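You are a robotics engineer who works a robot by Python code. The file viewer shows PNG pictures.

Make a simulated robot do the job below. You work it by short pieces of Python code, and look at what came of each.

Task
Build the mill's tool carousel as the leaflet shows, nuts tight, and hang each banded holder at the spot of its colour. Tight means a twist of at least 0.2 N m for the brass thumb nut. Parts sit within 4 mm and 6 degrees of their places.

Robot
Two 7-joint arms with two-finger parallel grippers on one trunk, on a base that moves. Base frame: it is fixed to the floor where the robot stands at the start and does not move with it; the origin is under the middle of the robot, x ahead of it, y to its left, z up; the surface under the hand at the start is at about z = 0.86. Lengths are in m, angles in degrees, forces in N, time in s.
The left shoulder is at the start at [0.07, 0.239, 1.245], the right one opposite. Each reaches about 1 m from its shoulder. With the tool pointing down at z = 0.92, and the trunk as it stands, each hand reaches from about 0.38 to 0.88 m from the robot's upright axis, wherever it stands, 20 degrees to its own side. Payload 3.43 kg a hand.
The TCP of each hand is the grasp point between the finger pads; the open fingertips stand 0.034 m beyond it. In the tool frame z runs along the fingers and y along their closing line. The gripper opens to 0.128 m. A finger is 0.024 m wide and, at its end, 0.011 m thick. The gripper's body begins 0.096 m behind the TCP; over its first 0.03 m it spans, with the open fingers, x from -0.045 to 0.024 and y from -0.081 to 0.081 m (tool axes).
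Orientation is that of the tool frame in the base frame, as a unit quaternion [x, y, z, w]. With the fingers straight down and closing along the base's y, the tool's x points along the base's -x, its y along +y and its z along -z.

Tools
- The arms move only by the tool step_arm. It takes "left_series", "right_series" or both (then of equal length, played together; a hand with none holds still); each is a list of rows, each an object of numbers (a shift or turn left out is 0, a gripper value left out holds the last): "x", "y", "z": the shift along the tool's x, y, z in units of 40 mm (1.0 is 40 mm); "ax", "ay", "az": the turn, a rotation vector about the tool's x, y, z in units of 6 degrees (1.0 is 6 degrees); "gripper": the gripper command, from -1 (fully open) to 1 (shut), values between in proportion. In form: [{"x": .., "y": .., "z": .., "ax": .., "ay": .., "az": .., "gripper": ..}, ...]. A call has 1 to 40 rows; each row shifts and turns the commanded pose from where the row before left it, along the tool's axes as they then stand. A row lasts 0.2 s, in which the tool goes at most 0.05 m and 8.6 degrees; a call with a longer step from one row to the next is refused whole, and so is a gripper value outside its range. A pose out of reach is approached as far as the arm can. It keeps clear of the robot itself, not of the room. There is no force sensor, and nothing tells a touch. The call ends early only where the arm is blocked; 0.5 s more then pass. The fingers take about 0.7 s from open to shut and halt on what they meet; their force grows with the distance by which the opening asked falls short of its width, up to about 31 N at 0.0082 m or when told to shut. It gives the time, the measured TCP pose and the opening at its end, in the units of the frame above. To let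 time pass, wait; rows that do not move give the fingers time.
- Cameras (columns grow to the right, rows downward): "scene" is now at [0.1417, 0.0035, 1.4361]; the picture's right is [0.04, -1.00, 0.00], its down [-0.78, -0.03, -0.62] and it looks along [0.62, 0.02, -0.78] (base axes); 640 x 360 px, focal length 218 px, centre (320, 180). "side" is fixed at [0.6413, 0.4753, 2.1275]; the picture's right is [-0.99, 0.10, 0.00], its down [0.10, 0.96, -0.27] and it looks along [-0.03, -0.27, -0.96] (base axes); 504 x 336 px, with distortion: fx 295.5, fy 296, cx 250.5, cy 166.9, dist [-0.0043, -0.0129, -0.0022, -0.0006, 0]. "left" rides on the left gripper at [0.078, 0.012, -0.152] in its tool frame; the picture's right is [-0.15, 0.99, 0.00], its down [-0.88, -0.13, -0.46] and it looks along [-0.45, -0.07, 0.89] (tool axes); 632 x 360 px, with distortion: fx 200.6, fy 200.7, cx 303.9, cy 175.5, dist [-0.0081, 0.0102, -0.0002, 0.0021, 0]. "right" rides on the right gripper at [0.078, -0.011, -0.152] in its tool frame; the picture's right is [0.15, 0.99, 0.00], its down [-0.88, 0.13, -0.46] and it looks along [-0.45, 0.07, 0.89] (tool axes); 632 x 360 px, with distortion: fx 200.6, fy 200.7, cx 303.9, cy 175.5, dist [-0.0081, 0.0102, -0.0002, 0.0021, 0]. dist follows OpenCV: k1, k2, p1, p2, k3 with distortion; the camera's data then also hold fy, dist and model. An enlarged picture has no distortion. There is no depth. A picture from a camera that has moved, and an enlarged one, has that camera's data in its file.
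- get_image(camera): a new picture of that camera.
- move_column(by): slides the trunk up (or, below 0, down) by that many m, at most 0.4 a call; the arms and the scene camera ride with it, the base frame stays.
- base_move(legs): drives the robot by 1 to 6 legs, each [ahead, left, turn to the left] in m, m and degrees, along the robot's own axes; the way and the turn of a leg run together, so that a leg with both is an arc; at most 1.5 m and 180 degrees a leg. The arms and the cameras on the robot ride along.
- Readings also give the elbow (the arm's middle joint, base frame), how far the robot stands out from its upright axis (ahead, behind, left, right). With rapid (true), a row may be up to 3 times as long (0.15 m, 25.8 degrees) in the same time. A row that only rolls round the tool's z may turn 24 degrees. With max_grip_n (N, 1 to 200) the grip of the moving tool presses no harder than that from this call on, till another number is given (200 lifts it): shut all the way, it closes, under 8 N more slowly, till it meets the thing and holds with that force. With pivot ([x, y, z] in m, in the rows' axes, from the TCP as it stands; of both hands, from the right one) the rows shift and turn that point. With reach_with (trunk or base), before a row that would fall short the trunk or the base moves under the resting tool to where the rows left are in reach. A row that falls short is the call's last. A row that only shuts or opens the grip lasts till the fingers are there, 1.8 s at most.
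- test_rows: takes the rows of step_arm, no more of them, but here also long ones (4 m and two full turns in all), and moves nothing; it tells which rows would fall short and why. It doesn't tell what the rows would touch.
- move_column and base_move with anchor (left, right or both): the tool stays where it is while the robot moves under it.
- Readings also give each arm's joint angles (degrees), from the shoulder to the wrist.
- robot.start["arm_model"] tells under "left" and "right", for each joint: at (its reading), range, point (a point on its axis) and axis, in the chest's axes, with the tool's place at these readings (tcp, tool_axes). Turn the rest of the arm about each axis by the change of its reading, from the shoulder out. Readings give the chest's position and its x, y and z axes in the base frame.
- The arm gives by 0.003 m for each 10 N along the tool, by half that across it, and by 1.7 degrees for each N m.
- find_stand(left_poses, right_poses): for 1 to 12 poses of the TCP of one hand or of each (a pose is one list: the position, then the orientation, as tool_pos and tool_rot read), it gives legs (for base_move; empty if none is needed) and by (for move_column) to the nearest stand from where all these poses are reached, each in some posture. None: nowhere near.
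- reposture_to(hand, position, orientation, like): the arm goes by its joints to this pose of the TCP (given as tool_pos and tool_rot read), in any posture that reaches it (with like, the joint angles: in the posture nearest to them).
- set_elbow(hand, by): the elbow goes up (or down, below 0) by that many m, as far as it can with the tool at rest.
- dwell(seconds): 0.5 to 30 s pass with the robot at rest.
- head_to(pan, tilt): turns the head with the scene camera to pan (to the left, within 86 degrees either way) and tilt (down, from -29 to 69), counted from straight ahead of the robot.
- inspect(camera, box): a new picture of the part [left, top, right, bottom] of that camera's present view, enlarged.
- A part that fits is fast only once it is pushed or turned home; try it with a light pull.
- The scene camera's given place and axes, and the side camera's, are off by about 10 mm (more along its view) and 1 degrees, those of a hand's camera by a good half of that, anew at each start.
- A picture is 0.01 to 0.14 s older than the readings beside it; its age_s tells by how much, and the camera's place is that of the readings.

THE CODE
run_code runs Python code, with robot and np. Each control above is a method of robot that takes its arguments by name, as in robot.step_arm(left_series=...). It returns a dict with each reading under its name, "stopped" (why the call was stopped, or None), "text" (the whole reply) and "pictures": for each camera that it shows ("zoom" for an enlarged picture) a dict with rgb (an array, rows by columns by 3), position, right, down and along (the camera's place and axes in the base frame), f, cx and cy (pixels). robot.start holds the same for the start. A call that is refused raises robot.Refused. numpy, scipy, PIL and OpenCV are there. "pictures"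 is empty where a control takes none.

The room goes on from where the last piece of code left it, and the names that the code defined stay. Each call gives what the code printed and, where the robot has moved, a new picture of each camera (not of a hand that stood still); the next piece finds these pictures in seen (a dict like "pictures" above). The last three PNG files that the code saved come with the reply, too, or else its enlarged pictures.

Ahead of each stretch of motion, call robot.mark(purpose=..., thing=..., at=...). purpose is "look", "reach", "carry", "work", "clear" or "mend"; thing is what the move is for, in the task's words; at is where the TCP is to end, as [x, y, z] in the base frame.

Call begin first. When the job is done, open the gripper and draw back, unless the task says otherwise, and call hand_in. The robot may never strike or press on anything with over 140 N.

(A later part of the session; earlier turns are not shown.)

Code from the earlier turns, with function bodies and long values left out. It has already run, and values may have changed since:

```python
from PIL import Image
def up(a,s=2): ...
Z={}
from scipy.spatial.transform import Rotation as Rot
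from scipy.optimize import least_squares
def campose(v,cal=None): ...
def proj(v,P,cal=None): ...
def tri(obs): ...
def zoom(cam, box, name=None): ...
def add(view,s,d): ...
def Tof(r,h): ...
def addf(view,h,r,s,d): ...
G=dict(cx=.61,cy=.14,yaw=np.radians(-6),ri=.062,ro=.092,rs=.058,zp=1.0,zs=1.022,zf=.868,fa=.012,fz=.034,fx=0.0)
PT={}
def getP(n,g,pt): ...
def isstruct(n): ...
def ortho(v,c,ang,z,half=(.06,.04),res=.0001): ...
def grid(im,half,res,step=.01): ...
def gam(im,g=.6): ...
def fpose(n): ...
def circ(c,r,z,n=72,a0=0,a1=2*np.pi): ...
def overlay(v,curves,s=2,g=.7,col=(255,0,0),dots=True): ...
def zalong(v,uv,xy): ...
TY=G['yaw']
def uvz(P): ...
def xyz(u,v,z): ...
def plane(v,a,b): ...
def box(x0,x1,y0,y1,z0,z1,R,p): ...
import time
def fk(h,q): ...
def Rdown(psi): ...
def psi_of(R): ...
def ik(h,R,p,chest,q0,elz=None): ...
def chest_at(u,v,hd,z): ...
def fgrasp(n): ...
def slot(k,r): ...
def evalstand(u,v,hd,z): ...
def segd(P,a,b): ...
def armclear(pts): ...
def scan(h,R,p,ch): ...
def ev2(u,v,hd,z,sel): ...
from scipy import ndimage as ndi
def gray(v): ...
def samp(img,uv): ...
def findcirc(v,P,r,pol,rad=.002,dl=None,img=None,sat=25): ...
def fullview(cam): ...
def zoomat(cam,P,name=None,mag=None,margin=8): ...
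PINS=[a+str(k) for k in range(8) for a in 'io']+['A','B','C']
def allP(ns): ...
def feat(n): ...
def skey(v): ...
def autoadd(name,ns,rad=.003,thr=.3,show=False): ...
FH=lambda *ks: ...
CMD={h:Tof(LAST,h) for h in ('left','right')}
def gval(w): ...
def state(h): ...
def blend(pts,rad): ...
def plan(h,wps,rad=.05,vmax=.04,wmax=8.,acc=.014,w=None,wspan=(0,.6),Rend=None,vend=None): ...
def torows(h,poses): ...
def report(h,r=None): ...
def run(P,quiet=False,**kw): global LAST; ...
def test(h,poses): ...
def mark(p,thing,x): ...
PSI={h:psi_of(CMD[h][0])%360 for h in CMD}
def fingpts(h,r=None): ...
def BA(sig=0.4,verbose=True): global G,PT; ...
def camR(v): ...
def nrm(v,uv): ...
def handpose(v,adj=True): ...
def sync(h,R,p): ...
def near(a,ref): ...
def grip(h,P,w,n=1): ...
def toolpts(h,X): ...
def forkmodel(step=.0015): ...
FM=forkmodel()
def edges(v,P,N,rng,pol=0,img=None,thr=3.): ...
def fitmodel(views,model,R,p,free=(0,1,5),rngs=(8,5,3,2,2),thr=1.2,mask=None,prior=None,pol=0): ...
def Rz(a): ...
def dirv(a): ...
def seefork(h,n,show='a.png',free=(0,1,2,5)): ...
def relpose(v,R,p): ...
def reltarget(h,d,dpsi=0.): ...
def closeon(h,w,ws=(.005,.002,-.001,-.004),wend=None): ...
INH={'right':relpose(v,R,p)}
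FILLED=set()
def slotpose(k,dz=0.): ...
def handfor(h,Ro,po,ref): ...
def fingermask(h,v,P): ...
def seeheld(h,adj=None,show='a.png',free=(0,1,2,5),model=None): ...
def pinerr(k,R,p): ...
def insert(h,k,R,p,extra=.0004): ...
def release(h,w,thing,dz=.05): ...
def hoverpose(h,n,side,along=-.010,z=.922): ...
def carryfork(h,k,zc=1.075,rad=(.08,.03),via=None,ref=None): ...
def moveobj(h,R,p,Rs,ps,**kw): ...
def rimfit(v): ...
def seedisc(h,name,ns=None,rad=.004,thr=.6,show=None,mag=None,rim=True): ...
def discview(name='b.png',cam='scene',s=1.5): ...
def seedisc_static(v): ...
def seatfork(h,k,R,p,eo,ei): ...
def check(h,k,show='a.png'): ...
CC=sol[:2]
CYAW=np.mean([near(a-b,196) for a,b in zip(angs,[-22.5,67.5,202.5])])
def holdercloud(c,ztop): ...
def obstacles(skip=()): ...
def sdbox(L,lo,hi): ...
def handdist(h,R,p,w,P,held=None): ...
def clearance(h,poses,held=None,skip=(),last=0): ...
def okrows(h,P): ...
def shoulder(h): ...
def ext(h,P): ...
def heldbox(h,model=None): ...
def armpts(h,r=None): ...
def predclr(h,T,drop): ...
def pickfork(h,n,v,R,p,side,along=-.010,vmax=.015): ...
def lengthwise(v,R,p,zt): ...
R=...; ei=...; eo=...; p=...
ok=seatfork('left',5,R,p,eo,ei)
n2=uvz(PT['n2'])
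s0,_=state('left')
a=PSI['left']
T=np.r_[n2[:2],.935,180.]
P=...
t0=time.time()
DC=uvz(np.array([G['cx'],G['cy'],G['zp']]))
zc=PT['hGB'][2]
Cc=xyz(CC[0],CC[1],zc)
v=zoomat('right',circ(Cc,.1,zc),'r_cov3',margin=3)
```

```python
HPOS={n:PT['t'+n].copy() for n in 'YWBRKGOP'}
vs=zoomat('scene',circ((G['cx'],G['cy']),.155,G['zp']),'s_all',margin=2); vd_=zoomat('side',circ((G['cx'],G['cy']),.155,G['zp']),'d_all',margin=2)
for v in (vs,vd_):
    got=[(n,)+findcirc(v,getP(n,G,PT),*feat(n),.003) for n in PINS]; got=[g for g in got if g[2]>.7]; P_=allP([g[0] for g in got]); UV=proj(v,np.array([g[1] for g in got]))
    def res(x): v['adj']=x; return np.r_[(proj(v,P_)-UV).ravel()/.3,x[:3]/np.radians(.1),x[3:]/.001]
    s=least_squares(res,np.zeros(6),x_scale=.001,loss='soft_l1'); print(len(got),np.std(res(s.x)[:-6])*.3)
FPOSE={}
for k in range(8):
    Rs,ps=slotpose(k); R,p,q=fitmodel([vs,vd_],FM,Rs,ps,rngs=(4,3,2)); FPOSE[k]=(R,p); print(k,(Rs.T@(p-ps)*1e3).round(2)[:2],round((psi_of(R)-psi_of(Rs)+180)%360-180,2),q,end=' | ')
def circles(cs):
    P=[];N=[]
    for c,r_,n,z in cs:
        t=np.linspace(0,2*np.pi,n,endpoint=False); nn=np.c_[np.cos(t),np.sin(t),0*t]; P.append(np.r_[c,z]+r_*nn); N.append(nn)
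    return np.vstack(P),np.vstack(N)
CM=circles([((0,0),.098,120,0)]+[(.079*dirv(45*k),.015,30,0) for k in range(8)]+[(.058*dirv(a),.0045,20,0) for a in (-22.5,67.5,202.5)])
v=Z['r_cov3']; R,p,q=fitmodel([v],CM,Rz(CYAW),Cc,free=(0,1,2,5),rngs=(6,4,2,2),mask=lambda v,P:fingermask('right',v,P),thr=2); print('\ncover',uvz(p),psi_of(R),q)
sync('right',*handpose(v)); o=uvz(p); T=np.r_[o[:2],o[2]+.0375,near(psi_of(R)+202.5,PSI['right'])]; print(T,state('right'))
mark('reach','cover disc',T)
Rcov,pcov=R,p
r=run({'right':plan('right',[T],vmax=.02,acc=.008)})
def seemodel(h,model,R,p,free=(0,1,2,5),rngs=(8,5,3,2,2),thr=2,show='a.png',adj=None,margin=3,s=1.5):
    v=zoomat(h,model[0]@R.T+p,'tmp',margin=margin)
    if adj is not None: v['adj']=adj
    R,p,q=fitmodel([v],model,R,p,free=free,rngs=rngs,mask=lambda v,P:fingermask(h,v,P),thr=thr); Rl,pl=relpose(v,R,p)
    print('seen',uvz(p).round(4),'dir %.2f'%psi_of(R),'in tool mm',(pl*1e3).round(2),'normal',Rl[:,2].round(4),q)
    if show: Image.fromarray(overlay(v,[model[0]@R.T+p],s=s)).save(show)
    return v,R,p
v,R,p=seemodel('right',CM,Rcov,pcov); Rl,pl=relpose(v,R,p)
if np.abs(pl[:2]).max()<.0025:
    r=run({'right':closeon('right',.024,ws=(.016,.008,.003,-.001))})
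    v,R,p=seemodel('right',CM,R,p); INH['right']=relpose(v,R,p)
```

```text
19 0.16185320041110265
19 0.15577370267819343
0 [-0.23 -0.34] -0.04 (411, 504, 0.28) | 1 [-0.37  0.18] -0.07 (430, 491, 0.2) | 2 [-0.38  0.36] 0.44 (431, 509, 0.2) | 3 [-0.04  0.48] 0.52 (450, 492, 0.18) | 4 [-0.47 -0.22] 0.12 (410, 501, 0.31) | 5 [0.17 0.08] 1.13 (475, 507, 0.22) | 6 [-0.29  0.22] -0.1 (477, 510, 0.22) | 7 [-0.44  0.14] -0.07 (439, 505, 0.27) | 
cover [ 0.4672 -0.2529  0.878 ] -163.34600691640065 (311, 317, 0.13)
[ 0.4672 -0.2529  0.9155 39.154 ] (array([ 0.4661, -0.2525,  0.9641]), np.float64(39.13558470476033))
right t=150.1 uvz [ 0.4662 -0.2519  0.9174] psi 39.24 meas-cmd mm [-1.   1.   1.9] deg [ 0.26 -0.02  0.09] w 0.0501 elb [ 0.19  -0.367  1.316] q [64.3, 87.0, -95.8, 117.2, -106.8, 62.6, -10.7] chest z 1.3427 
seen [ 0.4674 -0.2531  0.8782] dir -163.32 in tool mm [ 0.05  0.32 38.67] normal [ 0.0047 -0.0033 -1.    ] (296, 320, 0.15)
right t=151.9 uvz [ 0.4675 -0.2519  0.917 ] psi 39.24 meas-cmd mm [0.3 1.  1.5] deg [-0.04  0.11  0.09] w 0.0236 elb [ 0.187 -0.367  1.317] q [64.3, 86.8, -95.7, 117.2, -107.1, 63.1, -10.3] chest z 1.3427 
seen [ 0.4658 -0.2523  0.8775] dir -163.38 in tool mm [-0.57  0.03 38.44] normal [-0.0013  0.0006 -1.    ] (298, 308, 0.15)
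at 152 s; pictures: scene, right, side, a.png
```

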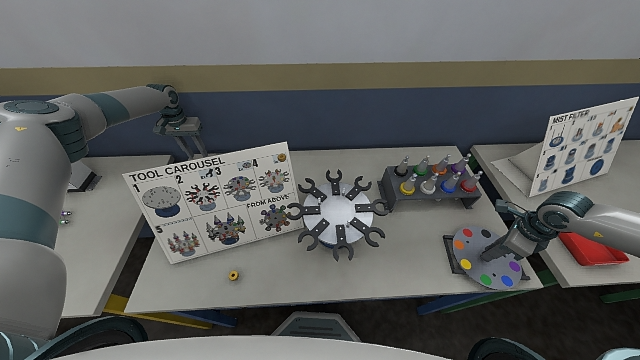

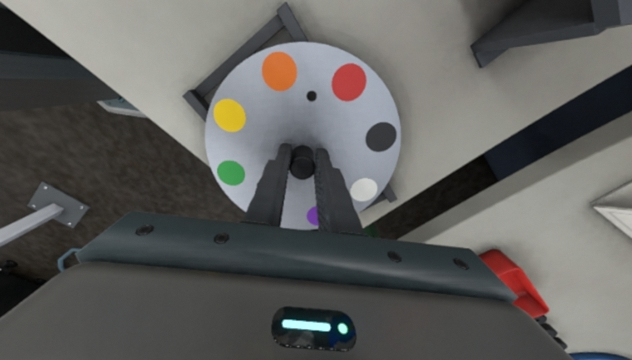

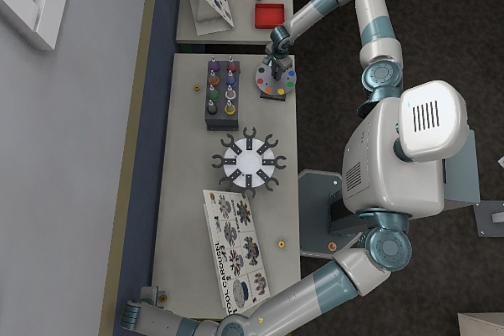

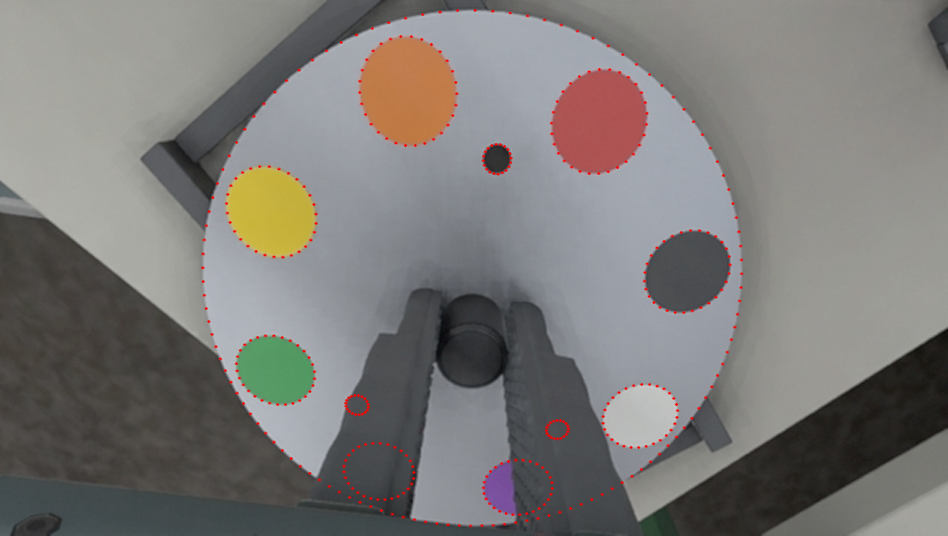

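```python
def discpose(z): return Rot.from_euler('z',G['yaw']).as_matrix(),np.array([G['cx'],G['cy'],z])
Rd,pd=discpose(G['zp']+.001)
sel=FM[0][:,0]>.008
RINGS=(np.vstack([(FM[0][sel]@FPOSE[k][0].T+FPOSE[k][1]-pd)@Rd for k in range(8)]),np.vstack([FM[1][sel]@FPOSE[k][0].T@Rd for k in range(8)]))
T=handfor('right',*discpose(G['zs']+.013),200); s0,_=state('right'); a=PSI['right']; print(T)
P=plan('right',[(s0[0],s0[1],.96,a),(s0[0],s0[1],1.095,a+45),(T[0],T[1],1.095,T[3]),T],rad=[.01,.10,.02],vmax=.03,wmax=8,acc=.008,vend=.006)
print(ext('right',P).min())
cb=[((-.098,-.04,.033),(.098,.04,.044)),((-.04,-.098,.033),(.04,.098,.044)),((-.07,-.07,.033),(.07,.07,.044))]
def seecover(show='a.png'):
    h='right'; fv=fullview(h); Rh,ph=handpose(fv); Rl,pl=INH[h]
    v=zoomat(h,circ(pd,.15,pd[2])[fingermask(h,fv,circ(pd,.15,pd[2]))],'tmp',margin=2)
    R,p,q=fitmodel([v],CM,Rh@Rl,ph+Rh@pl,free=(0,1,2,3,4,5),rngs=(8,5,3,2,2),mask=lambda v,P:fingermask(h,v,P),thr=2); INH[h]=relpose(v,R,p)
    cam=campose(v)[1]
    def m(v,P):
        t=(p[2]-.003-cam[2])/(P[:,2]-cam[2]); Q=cam+(P-cam)*t[:,None]
        return fingermask(h,v,P)&(np.linalg.norm((Q-p)[:,:2],axis=1)>.101)
    R2,p2,q2=fitmodel([v],RINGS,Rd,pd,free=(0,1,5),rngs=(8,5,3,2),mask=m,thr=1.5)
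    R2,p2,q2=fitmodel([v],RINGS,R2,p2,free=(0,1,2,3,4,5),rngs=(2,2),mask=m,thr=1.5,prior=(.003,.003,.001,.002,.002,.01))
    S=np.array([np.r_[.058*dirv(a),0] for a in(-22.5,67.5,202.5)])
    print('cover',uvz(p).round(4),'%.2f'%psi_of(R),R[:,2].round(4),q,'in tool',(INH[h][1]*1e3).round(1),'| forks',uvz(p2).round(4),'%.2f'%psi_of(R2),q2)
    E=uvz(S@R2.T+p2-S@R.T-p); print('holes to studs mm',(E*1e3).round(2).tolist())
    if show:
        Q=RINGS[0]@R2.T+p2
        Image.fromarray(overlay(v,[CM[0]@R.T+p,Q[m(v,Q)][::2]],s=2)).save(show)
        v2=zoomat(h,(S@R.T+p)[2],'tmp2',mag=8); Image.fromarray(overlay(v2,[circ(S[2]@R2.T+p2,.0029,p2[2]+.023,16)],s=1)).save('b.png')
    return v,R,p,R2,p2,E
if okrows('right',P) and clearance('right',P,held=cb,last=4)>.012:
    mark('carry','cover disc',T-[0,0,.031,0]); r=run({'right':P}); v,R,p,R2,p2,E=seecover()
```

```text
[  0.5864   0.2069   1.0733 202.4066]
0.3541927641686181
clearance {'hY': (0.039, 17), 'studs': (0.029, 20)} of 28
right t=158.8 uvz [0.5861 0.2073 1.0738] psi -157.86 meas-cmd mm [-0.3  0.4  0.5] deg [ 0.14 -0.08 -0.26] w 0.0236 elb [ 0.561 -0.131  1.29 ] q [81.7, 25.3, -86.1, 124.4, -96.4, 94.4, -109.7] chest z 1.3453 
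cover [0.5868 0.2063 1.0355] -0.17 [-0.0003 -0.0007  1.    ] (305, 307, 0.16) in tool [-0.5  0.1 38.5] | forks [0.5865 0.2061 0.9993] -0.10 (433, 505, 0.27)
holes to studs mm [[-0.25, -0.19, -36.15], [-0.33, -0.23, -36.21], [-0.25, -0.32, -36.14]]
at 159 s; pictures: scene, right, side, a.png, b.png
```

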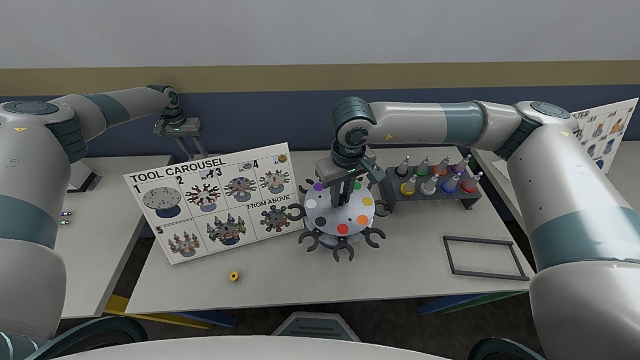

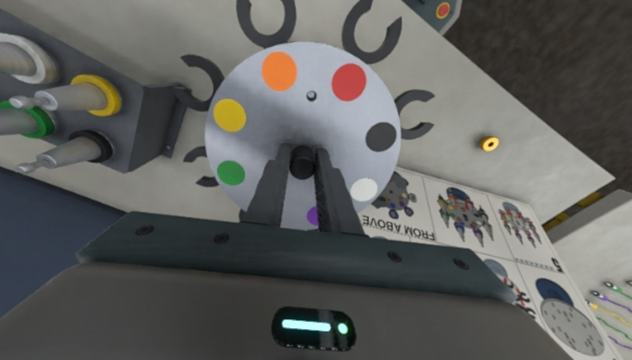

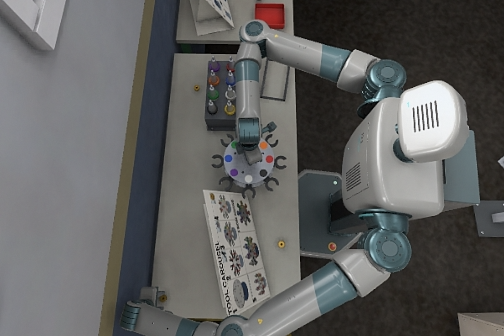

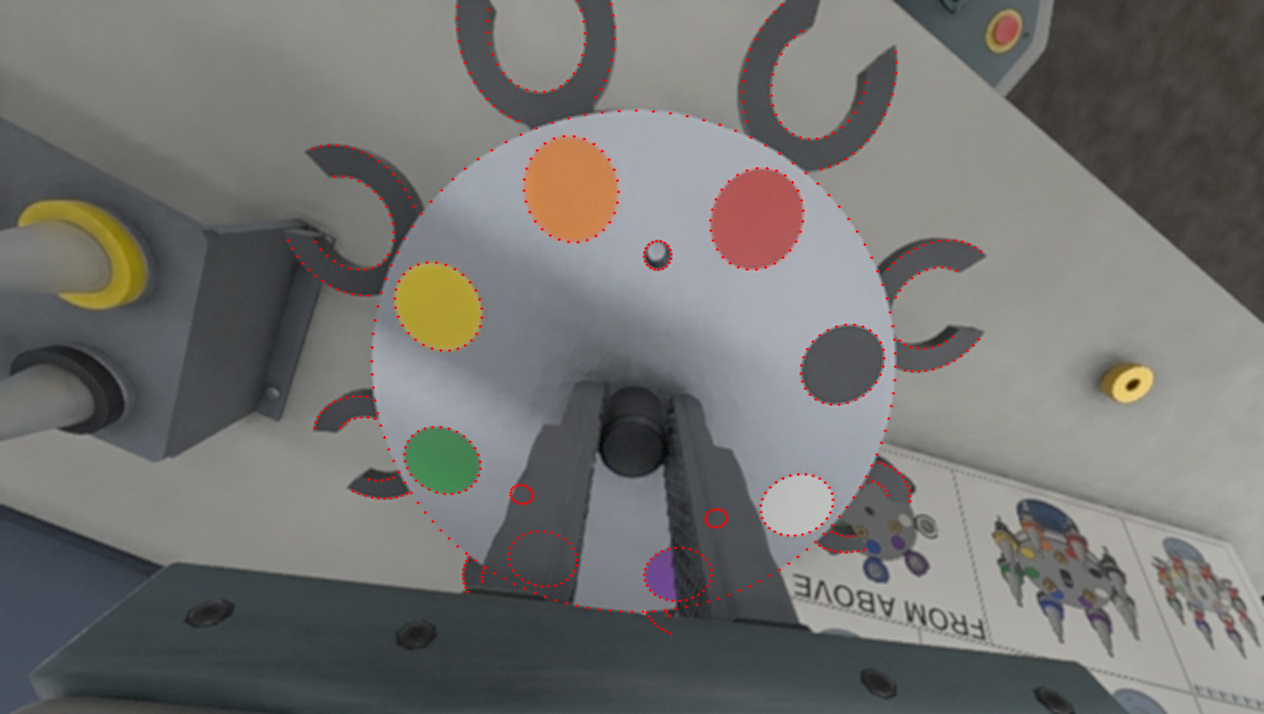

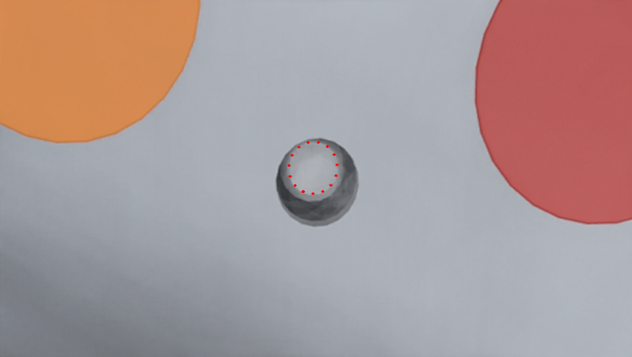

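```python
def shift(h,d,dpsi=0,**kw):
    s0,_=state(h); keep=Rot.from_matrix(Rdown(PSI[h]).T@CMD[h][0]).as_rotvec()
    return plan(h,[np.r_[s0+np.array(d),PSI[h]+dpsi]],Rend=keep,**{**dict(vmax=.004,wmax=2,acc=.004),**kw})
e=E.mean(0)
run({'right':shift('right',[e[0],e[1],-.015],.07)}); v,R,p,R2,p2,E=seecover(None); e=E.mean(0)
if e[2]>-.0235 and np.abs(E[:,:2]).max()<.0012:
    run({'right':shift('right',[0,0,e[2]+.005-.0008],vmax=.005)}); v,R,p,R2,p2,E=seecover()
```

```text
right t=160.2 uvz [0.5866 0.2079 1.0589] psi -157.52 meas-cmd mm [0.5 1.3 0.6] deg [0.   0.   0.01] w 0.0236 elb [ 0.563 -0.13   1.279] q [80.3, 25.4, -87.1, 124.1, -98.3, 93.8, -110.0] chest z 1.3453 
cover [0.587  0.2074 1.0206] -0.09 [ 0.0024 -0.001   1.    ] (301, 305, 0.19) in tool [-0.5  0.1 38.4] | forks [0.5868 0.2073 0.999 ] -0.06 (496, 576, 0.27)
holes to studs mm [[-0.21, -0.07, -21.52], [-0.25, -0.08, -21.64], [-0.21, -0.13, -21.75]]
right t=161.8 uvz [0.5853 0.2081 1.042 ] psi -157.74 meas-cmd mm [-0.8  1.4  1.2] deg [ 0.    0.   -0.22] w 0.0236 elb [ 0.559 -0.135  1.271] q [78.9, 25.4, -88.2, 123.7, -100.5, 93.0, -110.3] chest z 1.3453 
cover [0.5869 0.2069 1.0033] -0.19 [-0.0006  0.0016  1.    ] (288, 301, 0.2) in tool [-0.5 -0.  38.4] | forks [0.5869 0.2063 0.9982] -0.12 (554, 625, 0.27)
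holes to studs mm [[0.01, -0.51, -5.18], [-0.09, -0.55, -5.18], [0.01, -0.65, -5.05]]
at 162 s; pictures: scene, right, side, a.png, b.png
```

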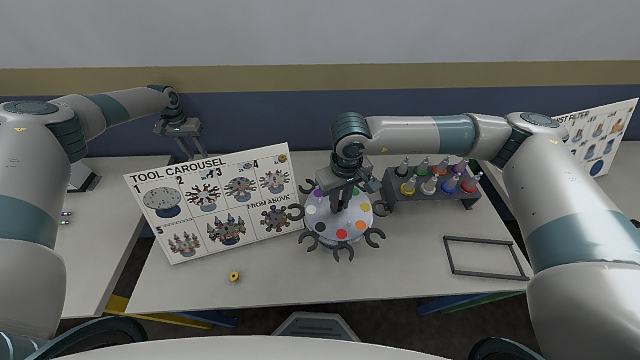

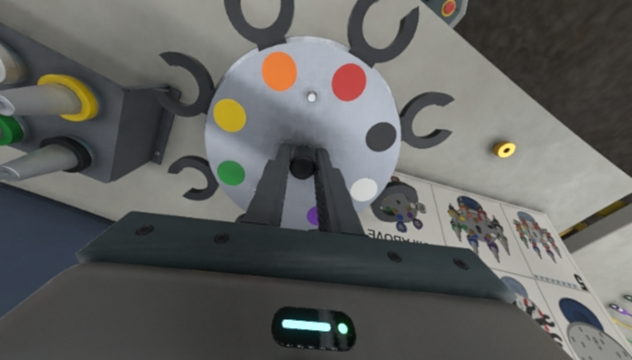

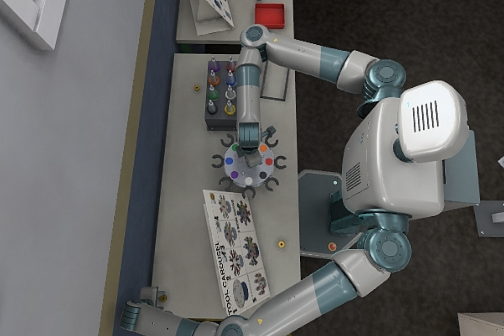

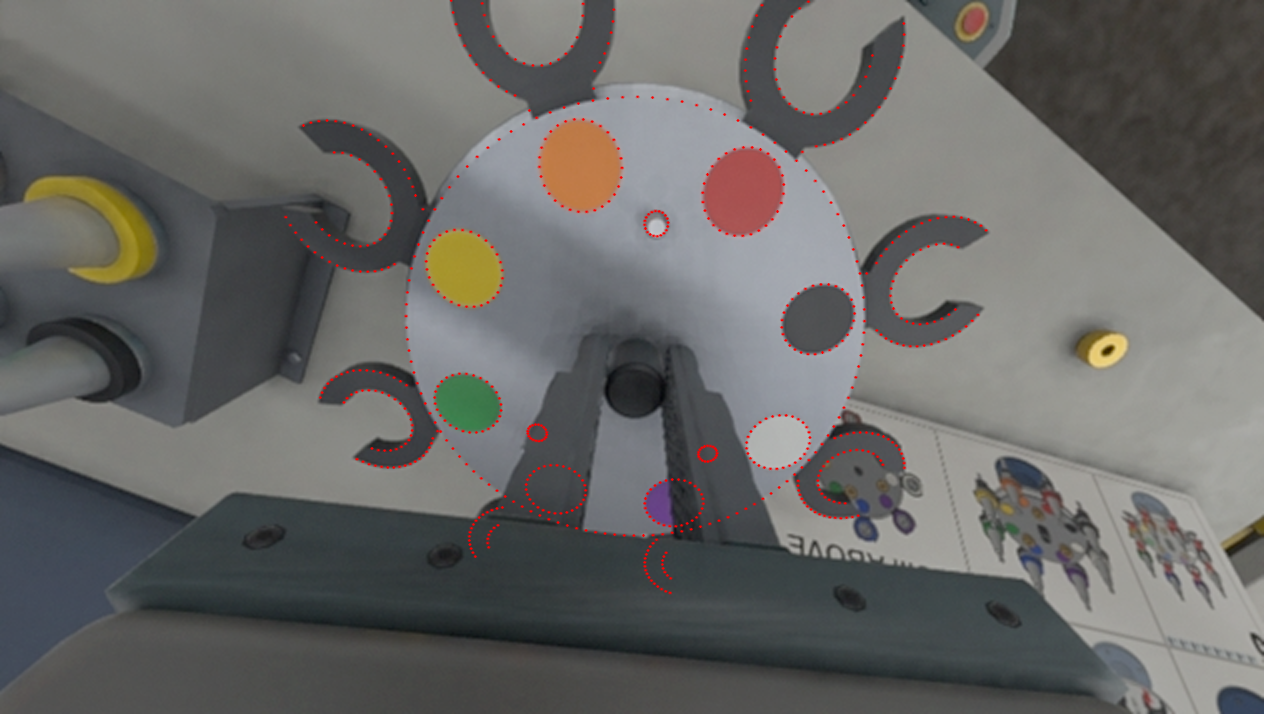

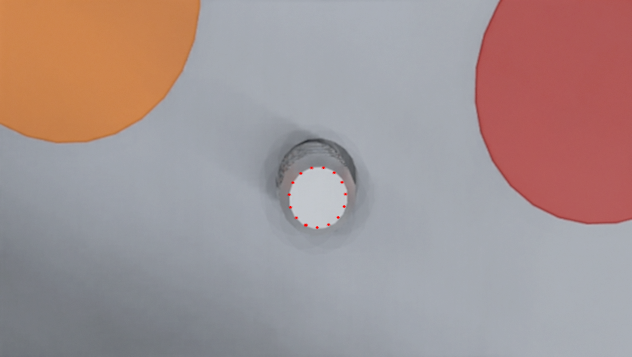

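```python
COV=(Rd.T@(p-p2)); print(COV)
release('right',.044,'cover disc')
n1=uvz(PT['n1']); s0,_=state('right'); a=PSI['right']; T=np.r_[n1[:2],.935,25.]; print(T)
P=plan('right',[(s0[0],s0[1],1.13,a-10),(T[0],T[1],1.13,T[3]+8),(T[0],T[1],1.05,T[3]),T],rad=[.04,.06,.02],vend=.008)
print(ext('right',P).round(3))
print(clearance('right',plan('right',[np.r_[T[:2],.896,25]])[-1:]*1,skip=('disc','studs')))
if okrows('right',P) and clearance('right',P,skip=('disc','studs'))>.012:
    mark('reach','thumb nut',np.r_[T[:2],.897]); r=run({'right':P})
    for h,n,f in (('right','n1','a.png'),('left','n2','b.png')):
        v=zoomat(h,PT[n],'tmp_'+h,mag=7); Image.fromarray(overlay(v,[circ(PT[n],.013,PT[n][2],36),circ(PT[n],.0045,PT[n][2],12)],s=1.5)).save(f)
```

```text
[0.     0.0006 0.0051]
[ 0.8436 -0.1928  0.935  25.    ]
[0.43  0.427 0.427 0.432 0.438 0.447 0.456 0.466 0.477 0.49  0.503 0.516 0.531 0.546 0.561 0.578 0.594 0.611 0.629 0.647 0.665 0.683 0.699 0.708 0.71  0.715
 0.72  0.724 0.727 0.728]
clearance {'hY': (0.021, 0), 'hK': (-0.0, 0), 'hG': (0.043, 0), 'hO': (0.031, 0), 'wall': (0.037, 0)} of 1
-0.00022109850879970666
clearance {'hO': (0.037, 29), 'wall': (0.037, 29)} of 30
right t=168.9 uvz [ 0.8418 -0.1926  0.9344] psi 25.27 meas-cmd mm [-1.8  0.2 -0.6] deg [-0.17  0.19  0.27] w 0.0445 elb [ 0.51  -0.2    1.238] q [73.5, 36.8, -82.6, 50.1, -98.6, 79.5, -17.7] chest z 1.3406
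at 169 s; pictures: scene, right, side, a.png, b.png
```

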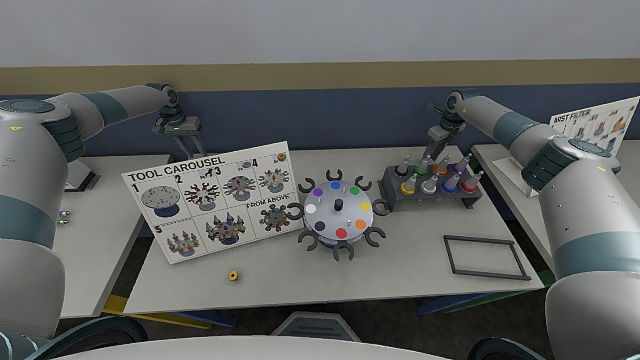

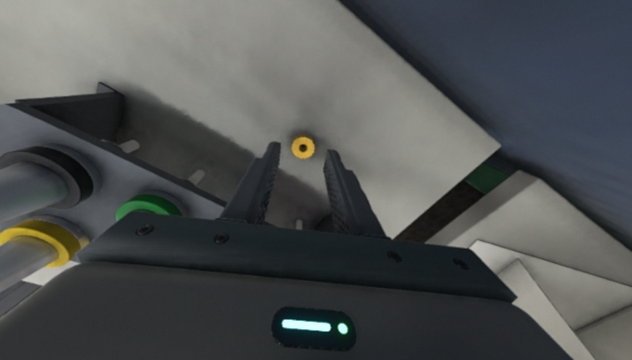

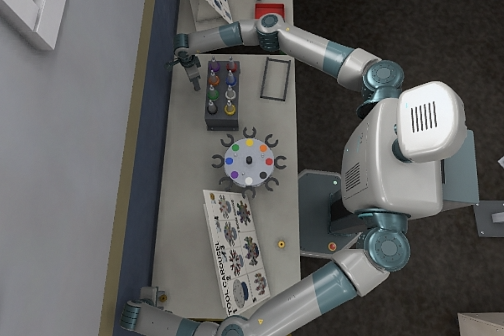

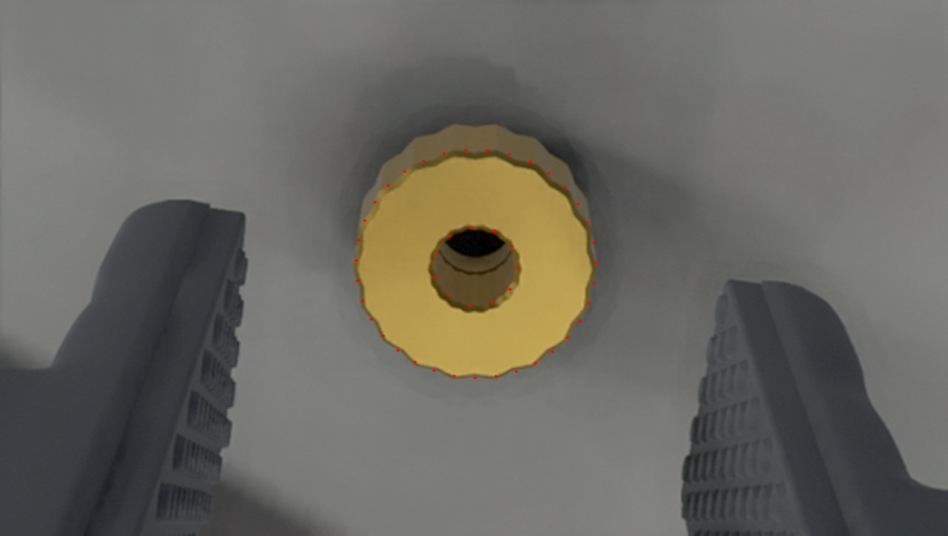

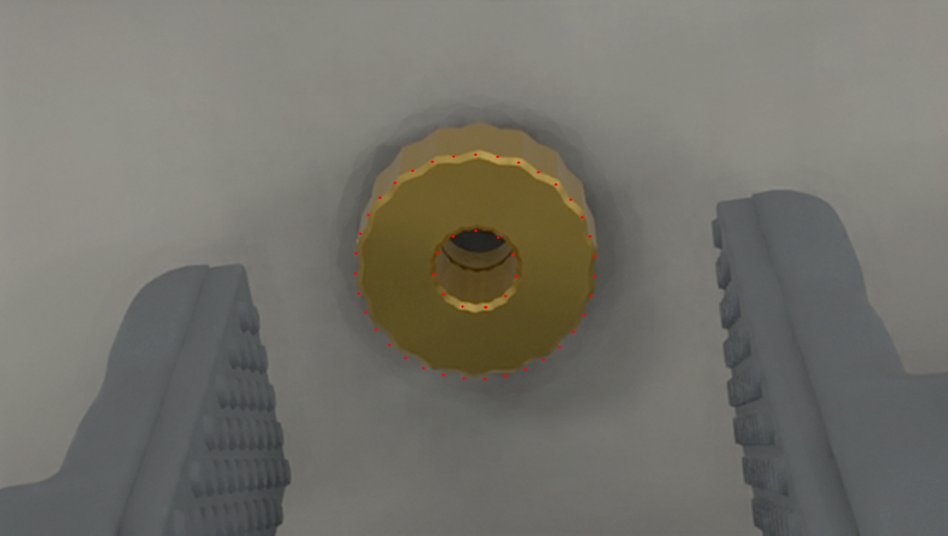

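```python
NM=circles([((0,0),.0127,54,0),((0,0),.0047,30,0)])
def seenut(h,p,free=(0,1),show='a.png',adj=None,rngs=(16,10,6,4,3),mag=6.5):
    v=zoomat(h,p,'tmp',mag=mag)
    if adj is not None: v['adj']=adj
    # coarse: the brass top face as a disc; fine: its two edges
    c=v['rgb'].astype(np.float32); br=np.clip((c[...,0]-c[...,2])/(c.sum(2)+30)*600,0,255)
    t=np.linspace(0,2*np.pi,36,endpoint=False); n=np.c_[np.cos(t),np.sin(t),0*t]; g=np.arange(-.006,.0061,.0003); C=p+np.array([[a,b,0] for a in g for b in g])
    gm=np.hypot(*np.gradient(ndi.gaussian_filter(gray(v),1.5))); gm=np.minimum(gm,3)
    sc=samp(gm,proj(v,C[:,None]+.0127*n)).mean(1)+samp(gm,proj(v,C[:,None]+.0047*n)).mean(1)+samp(br,proj(v,C[:,None]+.0115*n)).mean(1)/15
    p=C[sc.argmax()]
    R,p,q=fitmodel([v],NM,np.eye(3),p,free=free,rngs=(5,4,3),thr=1.5,mask=lambda v,P:fingermask(h,v,P)); Rl,pl=relpose(v,R,p)
    print('nut',uvz(p).round(4),'in tool mm',(pl*1e3).round(2),q)
    if show: Image.fromarray(overlay(v,[NM[0]+p],s=1.2)).save(show)
    return v,p,pl
ZN=PT['n1'][2]; print(ZN)
def picknut(h,n):
    v,p,pl=seenut(h,PT[n],show=None); sync(h,*handpose(v)); o=uvz(p)
    run({h:plan(h,[np.r_[o[:2],ZN+.0215,PSI[h]]],vmax=.015,acc=.008,vend=.006)})
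    v,p,pl=seenut(h,p,show=None); seenut(h,p,free=(0,1,2),show=None)
    if abs(pl[0])>.0012:
        run({h:shift(h,uvz(CMD[h][0]@np.r_[pl[:2],0]))},quiet=True); v,p,pl=seenut(h,p,show=None)
    if abs(pl[0])>.002 or abs(pl[1])>.0035: print('NOT CLOSED'); return False
    r=run({h:closeon(h,.0255,ws=(.012,.006,.002,-.002))}); v,p,pl=seenut(h,p); seenut(h,p,free=(0,1,2),show=None); INH[h]=(np.eye(3),pl)
    return .023<r[h+'_gripper_width']<.027
ok=picknut('right','n1'); print(ok)
```

```text
0.8759800669385869
nut [ 0.8434 -0.1927  0.876 ] in tool mm [ 0.69  0.1  60.14] (35, 83, 0.85)
right t=171.1 uvz [ 0.8439 -0.1917  0.8971] psi 25.14 meas-cmd mm [ 0.5  1.  -0.4] deg [-0.08 -0.14  0.01] w 0.0445 elb [ 0.509 -0.188  1.221] q [70.7, 34.6, -82.6, 45.6, -98.9, 75.9, -19.9] chest z 1.3406 
nut [ 0.8447 -0.1926  0.876 ] in tool mm [-1.23  0.16 20.92] (28, 83, 0.97)
nut [ 0.8434 -0.1936  0.873 ] in tool mm [-2.85  0.44 23.9 ] (39, 84, 1.33)
nut [ 0.8436 -0.1925  0.876 ] in tool mm [ 0.05  0.33 21.22] (36, 83, 0.79)
right t=173.2 uvz [ 0.8432 -0.1926  0.8983] psi 25.27 meas-cmd mm [0.8 0.7 0.8] deg [0.08 0.14 0.14] w 0.0252 elb [ 0.512 -0.189  1.222] q [70.7, 34.7, -82.7, 45.8, -98.9, 76.1, -19.9] chest z 1.3406 
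nut [ 0.8431 -0.1935  0.876 ] in tool mm [ 0.    0.32 20.63] (31, 71, 0.79)
nut [ 0.8438 -0.1929  0.8777] in tool mm [ 1.    0.05 18.86] (34, 71, 0.73)
True
at 173 s; pictures: scene, right, side, a.png
```

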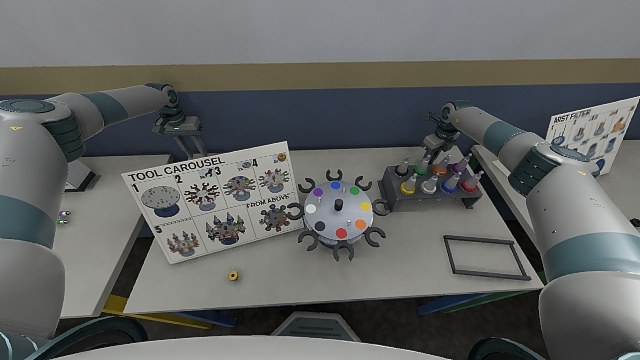

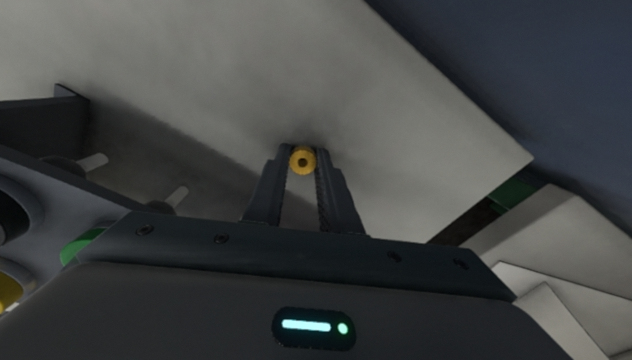

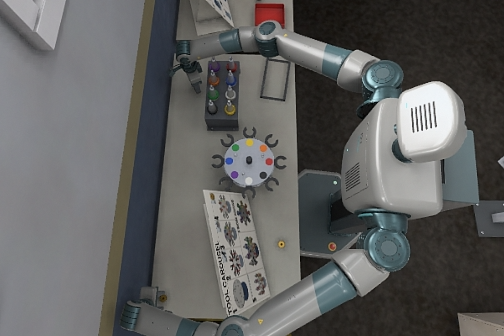

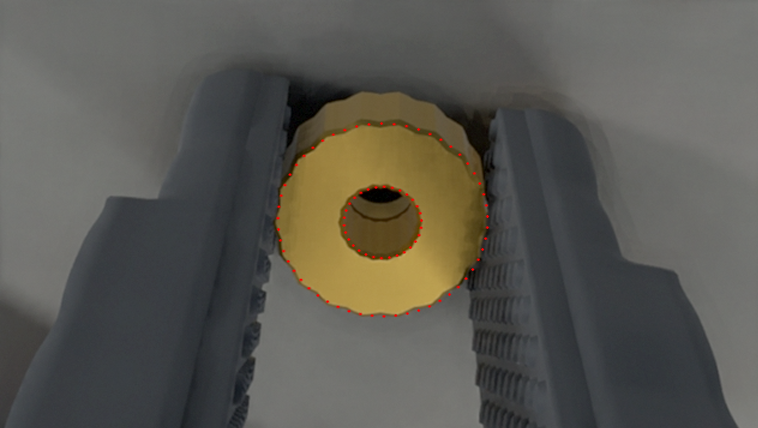

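```python
vs=zoomat('scene',circ((G['cx'],G['cy']),.11,G['zp']),'s_cv',margin=2); vd_=zoomat('side',circ((G['cx'],G['cy']),.11,G['zp']),'d_cv',margin=2)
Rc0,pc0=discpose(G['zp']+.006)
for v in (vs,vd_):
    R,p,q=fitmodel([v],CM,Rc0,pc0,free=(0,1,5),rngs=(6,4,2,2),thr=2)
    D=np.array([findcirc(v,getP(n,G,PT),*feat(n),.003)[0]-getP(n,G,PT) for n in 'ABC'])
    print(uvz(p-pc0)*1e3,psi_of(R),q,'studs',(uvz(D)*1e3).round(2).tolist())
    v['cv']=(p-pc0-D.mean(0),psi_of(R))
off=np.mean([v['cv'][0] for v in (vs,vd_)],0); print(uvz(off))
Rcv,pcv=Rz(np.mean([v['cv'][1] for v in (vs,vd_)])),pc0+off
STUD={n:getP(n,G,PT) for n in 'ABC'}
def seecv(h,show=None):
    """camera pose against the seated cover"""
    fv=fullview(h); Q=CM[0]@Rcv.T+pcv; ok=fingermask(h,fv,Q); uv=proj(fv,Q); ok&=(uv[:,1]>0)&(uv[:,1]<360)
    v=zoomat(h,Q[ok],'tmpc',margin=3)
    R,p,q=fitmodel([v],CM,Rcv,pcv,free=(0,1,5),rngs=(10,6,3),mask=lambda v,P:fingermask(h,v,P),thr=2)
    R,p,q=fitmodel([v],CM,R,p,free=(0,1,2,3,4,5),rngs=(3,2,2),mask=lambda v,P:fingermask(h,v,P),thr=2,prior=(.005,.005,.003,.004,.004,.02))
    Ra=Rcv@R.T; pcam=campose(v)[1]; v['adj']=np.r_[Rot.from_matrix(Ra).as_rotvec(),Ra@(pcam-p)+pcv-pcam]
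    Rh,ph=handpose(v); print('hand by cover',uvz(ph).round(4),'psi %.1f'%psi_of(Rh),'tilt',np.degrees(uvz(Rh[:,2])[:2]).round(2),q,'adj',np.degrees(v['adj'][:3]).round(2),(v['adj'][3:]*1e3).round(1))
    if show: Image.fromarray(overlay(v,[Q]+[circ(c,.0029,c[2],12) for c in STUD.values()],s=1.5)).save(show)
    return v
S=uvz(STUD['A']); s0,_=state('right'); a=PSI['right']; T=np.r_[S[:2],S[2]+.021+.0206,243.]; print(T)
P=plan('right',[(s0[0],s0[1],1.04,a),(s0[0],s0[1],1.12,a+15),(T[0],T[1],1.12,T[3]-6),T],rad=[.02,.05,.04],vmax=.036,wmax=8.3,vend=.008)
nb=[((-.013,-.013,.02),(.013,.013,.037))]
if okrows('right',P) and clearance('right',P,held=nb,last=4)>.012:
    mark('carry','thumb nut',T-[0,0,.008,0]); r=run({'right':P}); print([l for l in r['text'].split('\n') if 'allow' in l])
    vc=seecv('right','b.png'); Rh,ph=handpose(vc); pn=ph+Rh@INH['right'][1]
    v,pn,pl=seenut('right',pn,adj=vc['adj']); print('to stud mm',uvz(STUD['A']-pn)*1e3)
```

```text
[0.0702 0.7235 0.    ] -0.18031543367912858 (376, 416, 0.17) studs [[0.38, 0.0, 0.0], [0.23, 0.2, 0.0], [0.06, 0.22, 0.0]]
[-0.3512  0.3562  0.    ] -0.10423455469722064 (375, 416, 0.11) studs [[-0.02, -0.17, 0.0], [-0.18, 0.06, 0.0], [-0.27, -0.2, 0.0]]
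[-0.0002  0.0005  0.    ]
[  0.6404   0.185    1.0634 243.    ]
clearance {'hG': (0.044, 0), 'hO': (0.031, 0), 'wall': (0.039, 3)} of 34
right t=181.0 uvz [0.6416 0.1871 1.063 ] psi -116.97 meas-cmd mm [ 1.3  2.2 -0.4] deg [0.09 0.07 0.03] w 0.0252 elb [ 0.558 -0.146  1.286] q [81.8, 27.2, -86.5, 115.5, -96.9, 92.7, -160.9] chest z 1.3434 
["right joints allow a turn about the tool's z of: [330.0, -10.0]"]
hand by cover [0.6411 0.1866 1.0631] psi -117.1 tilt [-0.04  0.08] (284, 322, 0.21) adj [ 0.04 -0.06 -0.15] [0.1 0.1 0.1]
nut [0.6408 0.1867 1.0424] in tool mm [ 0.02  0.34 20.63] (30, 71, 0.77)
to stud mm [ -0.4506  -1.7507 -20.623 ]
at 181 s; pictures: scene, right, side, b.png, a.png
```

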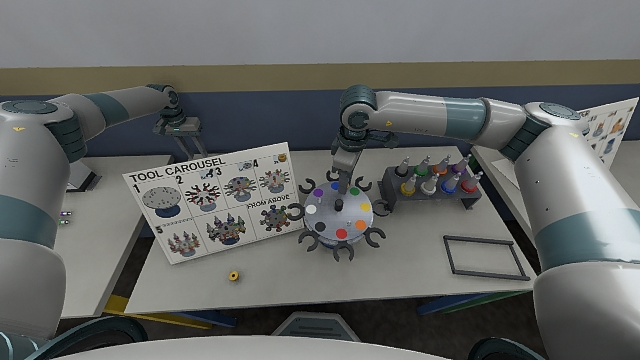

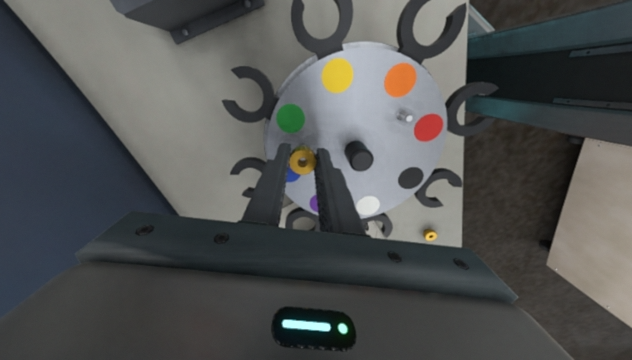

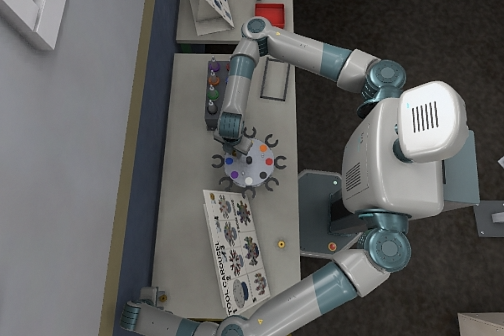

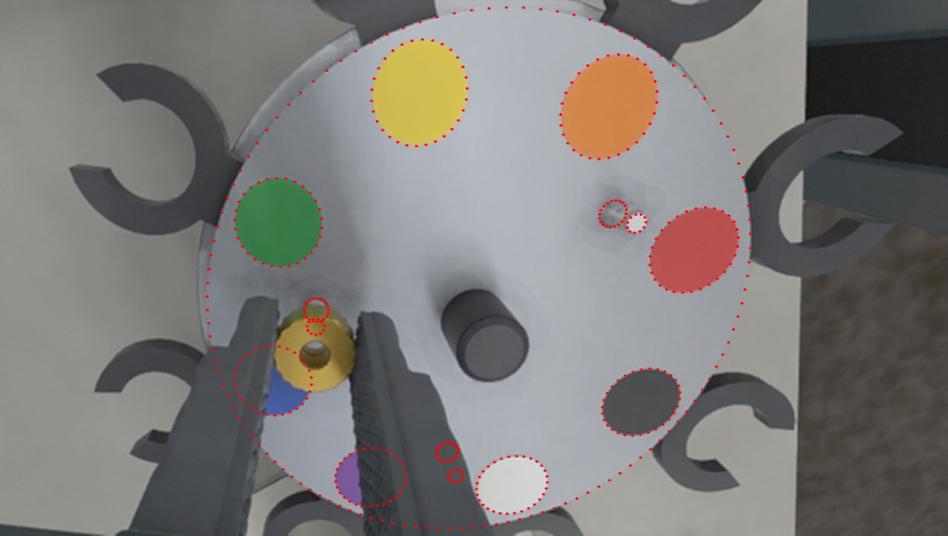

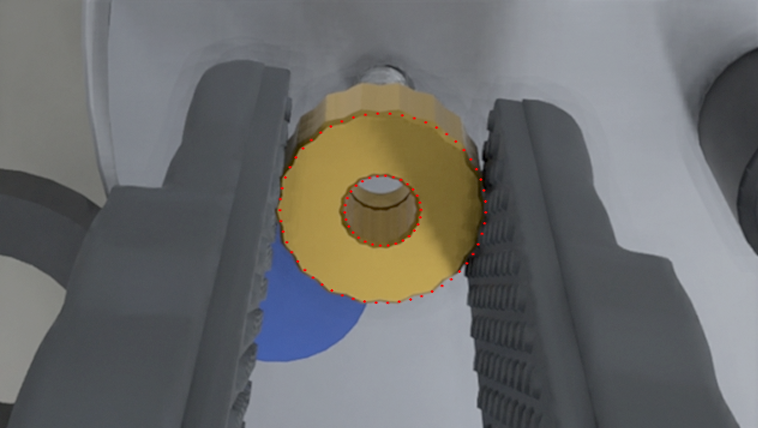

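```python
def nutstate(h,st_,show=None,showc=None):
    vc=seecv(h,showc); Rh,ph=handpose(vc); v,pn,pl=seenut(h,ph+Rh@INH[h][1],adj=vc['adj'],show=show)
    e=uvz(STUD[st_]-pn); print('   to stud mm',(e*1e3).round(2),'hand-cmd',(uvz(ph-CMD[h][1])*1e3).round(2)); return e,ph,vc
e=uvz(STUD['A']-pn)
run({'right':shift('right',[e[0],e[1],e[2]+.0165])},quiet=True); e,ph,vc=nutstate('right','A')
if np.linalg.norm(e[:2])>.0008:
    run({'right':shift('right',[e[0],e[1],0])},quiet=True); e,ph,vc=nutstate('right','A')
if np.linalg.norm(e[:2])<.001:
    run({'right':shift('right',[e[0]*.5,e[1]*.5,-.005],vmax=.002)}); e,ph,vc=nutstate('right','A','a.png')
    vs=zoomat('scene',STUD['A'],'tmp2',mag=14); Image.fromarray(up(gam(vs['rgb'],.7),1.3)).save('b.png')
```

```text
hand by cover [0.6411 0.1837 1.0592] psi -117.1 tilt [-0.03  0.07] (273, 312, 0.19) adj [ 0.04 -0.13  0.01] [ 0.1 -0.  -0.6]
nut [0.6414 0.1839 1.0386] in tool mm [-0.36 -0.15 20.63] (31, 65, 0.8)
   to stud mm [ -1.02   1.03 -16.79] hand-cmd [ 1.19  0.44 -0.06]
hand by cover [0.6396 0.1847 1.0588] psi -117.1 tilt [0.01 0.04] (269, 304, 0.19) adj [ 0.07 -0.05 -0.03] [ 0.1 -0.5 -1.1]
nut [0.6393 0.1848 1.0382] in tool mm [ 0.08  0.32 20.63] (33, 71, 0.78)
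   to stud mm [  1.09   0.15 -16.38] hand-cmd [ 0.69  0.48 -0.46]
at 183 s; pictures: scene, right, side, 493_zoom.png, 497_zoom.png, 499_zoom.png
```

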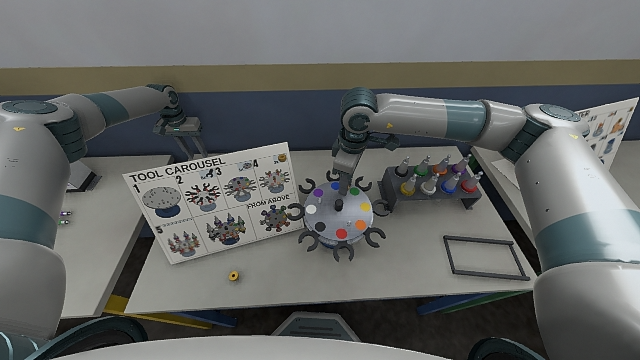

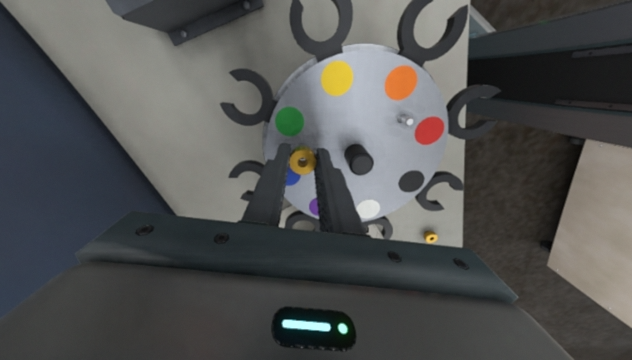

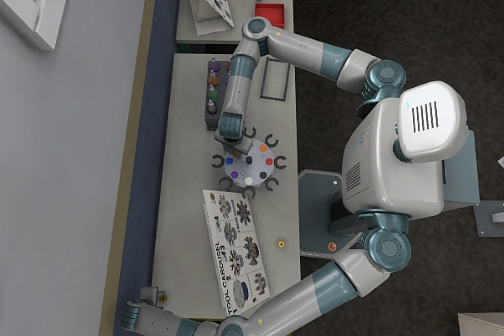

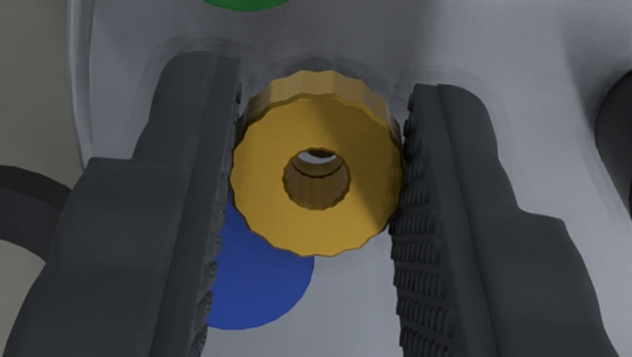

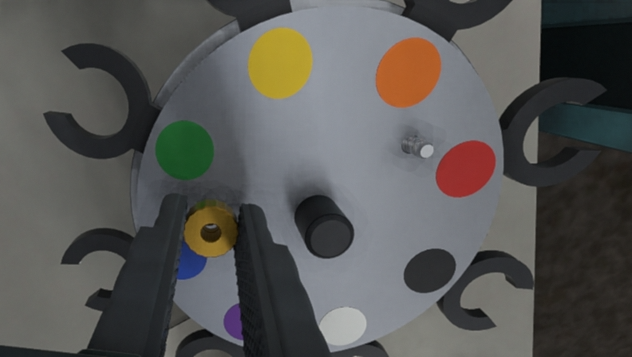

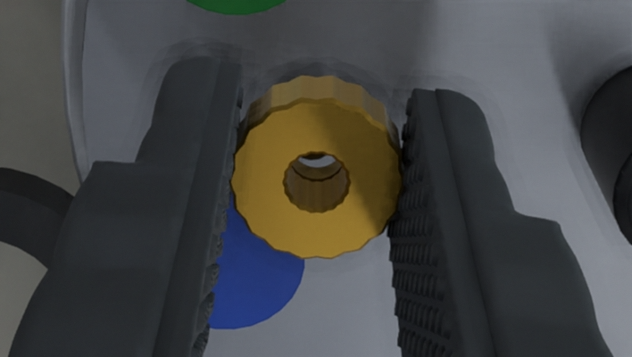

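```python
def seenut(h,p,free=(0,1),show='a.png',adj=None,mag=6.5,rad=.006,quiet=False):
    v=zoomat(h,p,'tmp',mag=mag)
    if adj is not None: v['adj']=adj
    c=v['rgb'].astype(np.float32); ch=ndi.gaussian_filter((c[...,0]-c[...,2])/(c.sum(2)+30),1.)
    brass=ndi.gaussian_filter(((ch>.12)&(c[...,1]>c[...,2])).astype(np.float32),1.5)
    gm=np.hypot(*np.gradient(ndi.gaussian_filter(np.log(gray(v)+10),1.0))); gm=ndi.gaussian_filter(np.minimum(gm,.04),2.5)/.04
    t=np.linspace(0,2*np.pi,72,endpoint=False); n=np.c_[np.cos(t),np.sin(t),0*t]; p=np.array(p,float)
    for R_,N in ((rad,31),(rad/10,13)):
        g=np.linspace(-R_,R_,N); C=p+np.array([[a,b,0] for a in g for b in g]); f=lambda im,r_,dz=0: samp(im,proj(v,C[:,None]+r_*n-[0,0,dz])).mean(1)
        sc=f(gm,.0126)+f(gm,.00475)+f(brass,.0122)+f(brass,.0122,.009)-f(brass,.0134)-f(brass,.0134,.009)
        p=C[sc.argmax()]
    Rl,pl=relpose(v,np.eye(3),p)
    if not quiet: print('nut',uvz(p).round(4),'in tool mm',(pl*1e3).round(2),round(float(sc.max()),2))
    if show: Image.fromarray(overlay(v,[NM[0]+p],s=1.2)).save(show)
    return v,p,pl
e,ph,vc=nutstate('right','A')
run({'right':shift('right',[e[0]*.6,e[1]*.6,-.005],vmax=.002)}); e,ph,vc=nutstate('right','A','a.png')
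vs=zoomat('scene',STUD['A'],'tmp2',mag=14); Image.fromarray(up(gam(vs['rgb'],.7),1.3)).save('b.png')
```

```text
hand by cover [0.6396 0.1847 1.0588] psi -117.1 tilt [0.01 0.04] (273, 305, 0.19) adj [ 0.07 -0.05 -0.03] [ 0.1 -0.5 -1.1]
nut [0.6395 0.1846 1.0382] in tool mm [ 0.14 -0.01 20.63] 2.72
   to stud mm [  0.82   0.35 -16.37] hand-cmd [ 0.7   0.48 -0.48]
right t=183.7 uvz [0.6391 0.1852 1.0553] psi -116.97 meas-cmd mm [-0.2  0.8  1. ] deg [0.09 0.07 0.03] w 0.0252 elb [ 0.553 -0.145  1.283] q [81.0, 27.4, -87.0, 115.6, -97.8, 92.2, -161.1] chest z 1.3434 
hand by cover [0.64   0.1848 1.0541] psi -117.1 tilt [-0.04  0.11] (270, 307, 0.18) adj [-0.07 -0.12 -0.04] [-0.   0.4  0.1]
nut [0.6399 0.1848 1.0335] in tool mm [ 0.05  0.04 20.63] 2.74
   to stud mm [  0.49   0.13 -11.64] hand-cmd [ 0.57  0.37 -0.21]
at 184 s; pictures: scene, right, side, a.png, b.png
```

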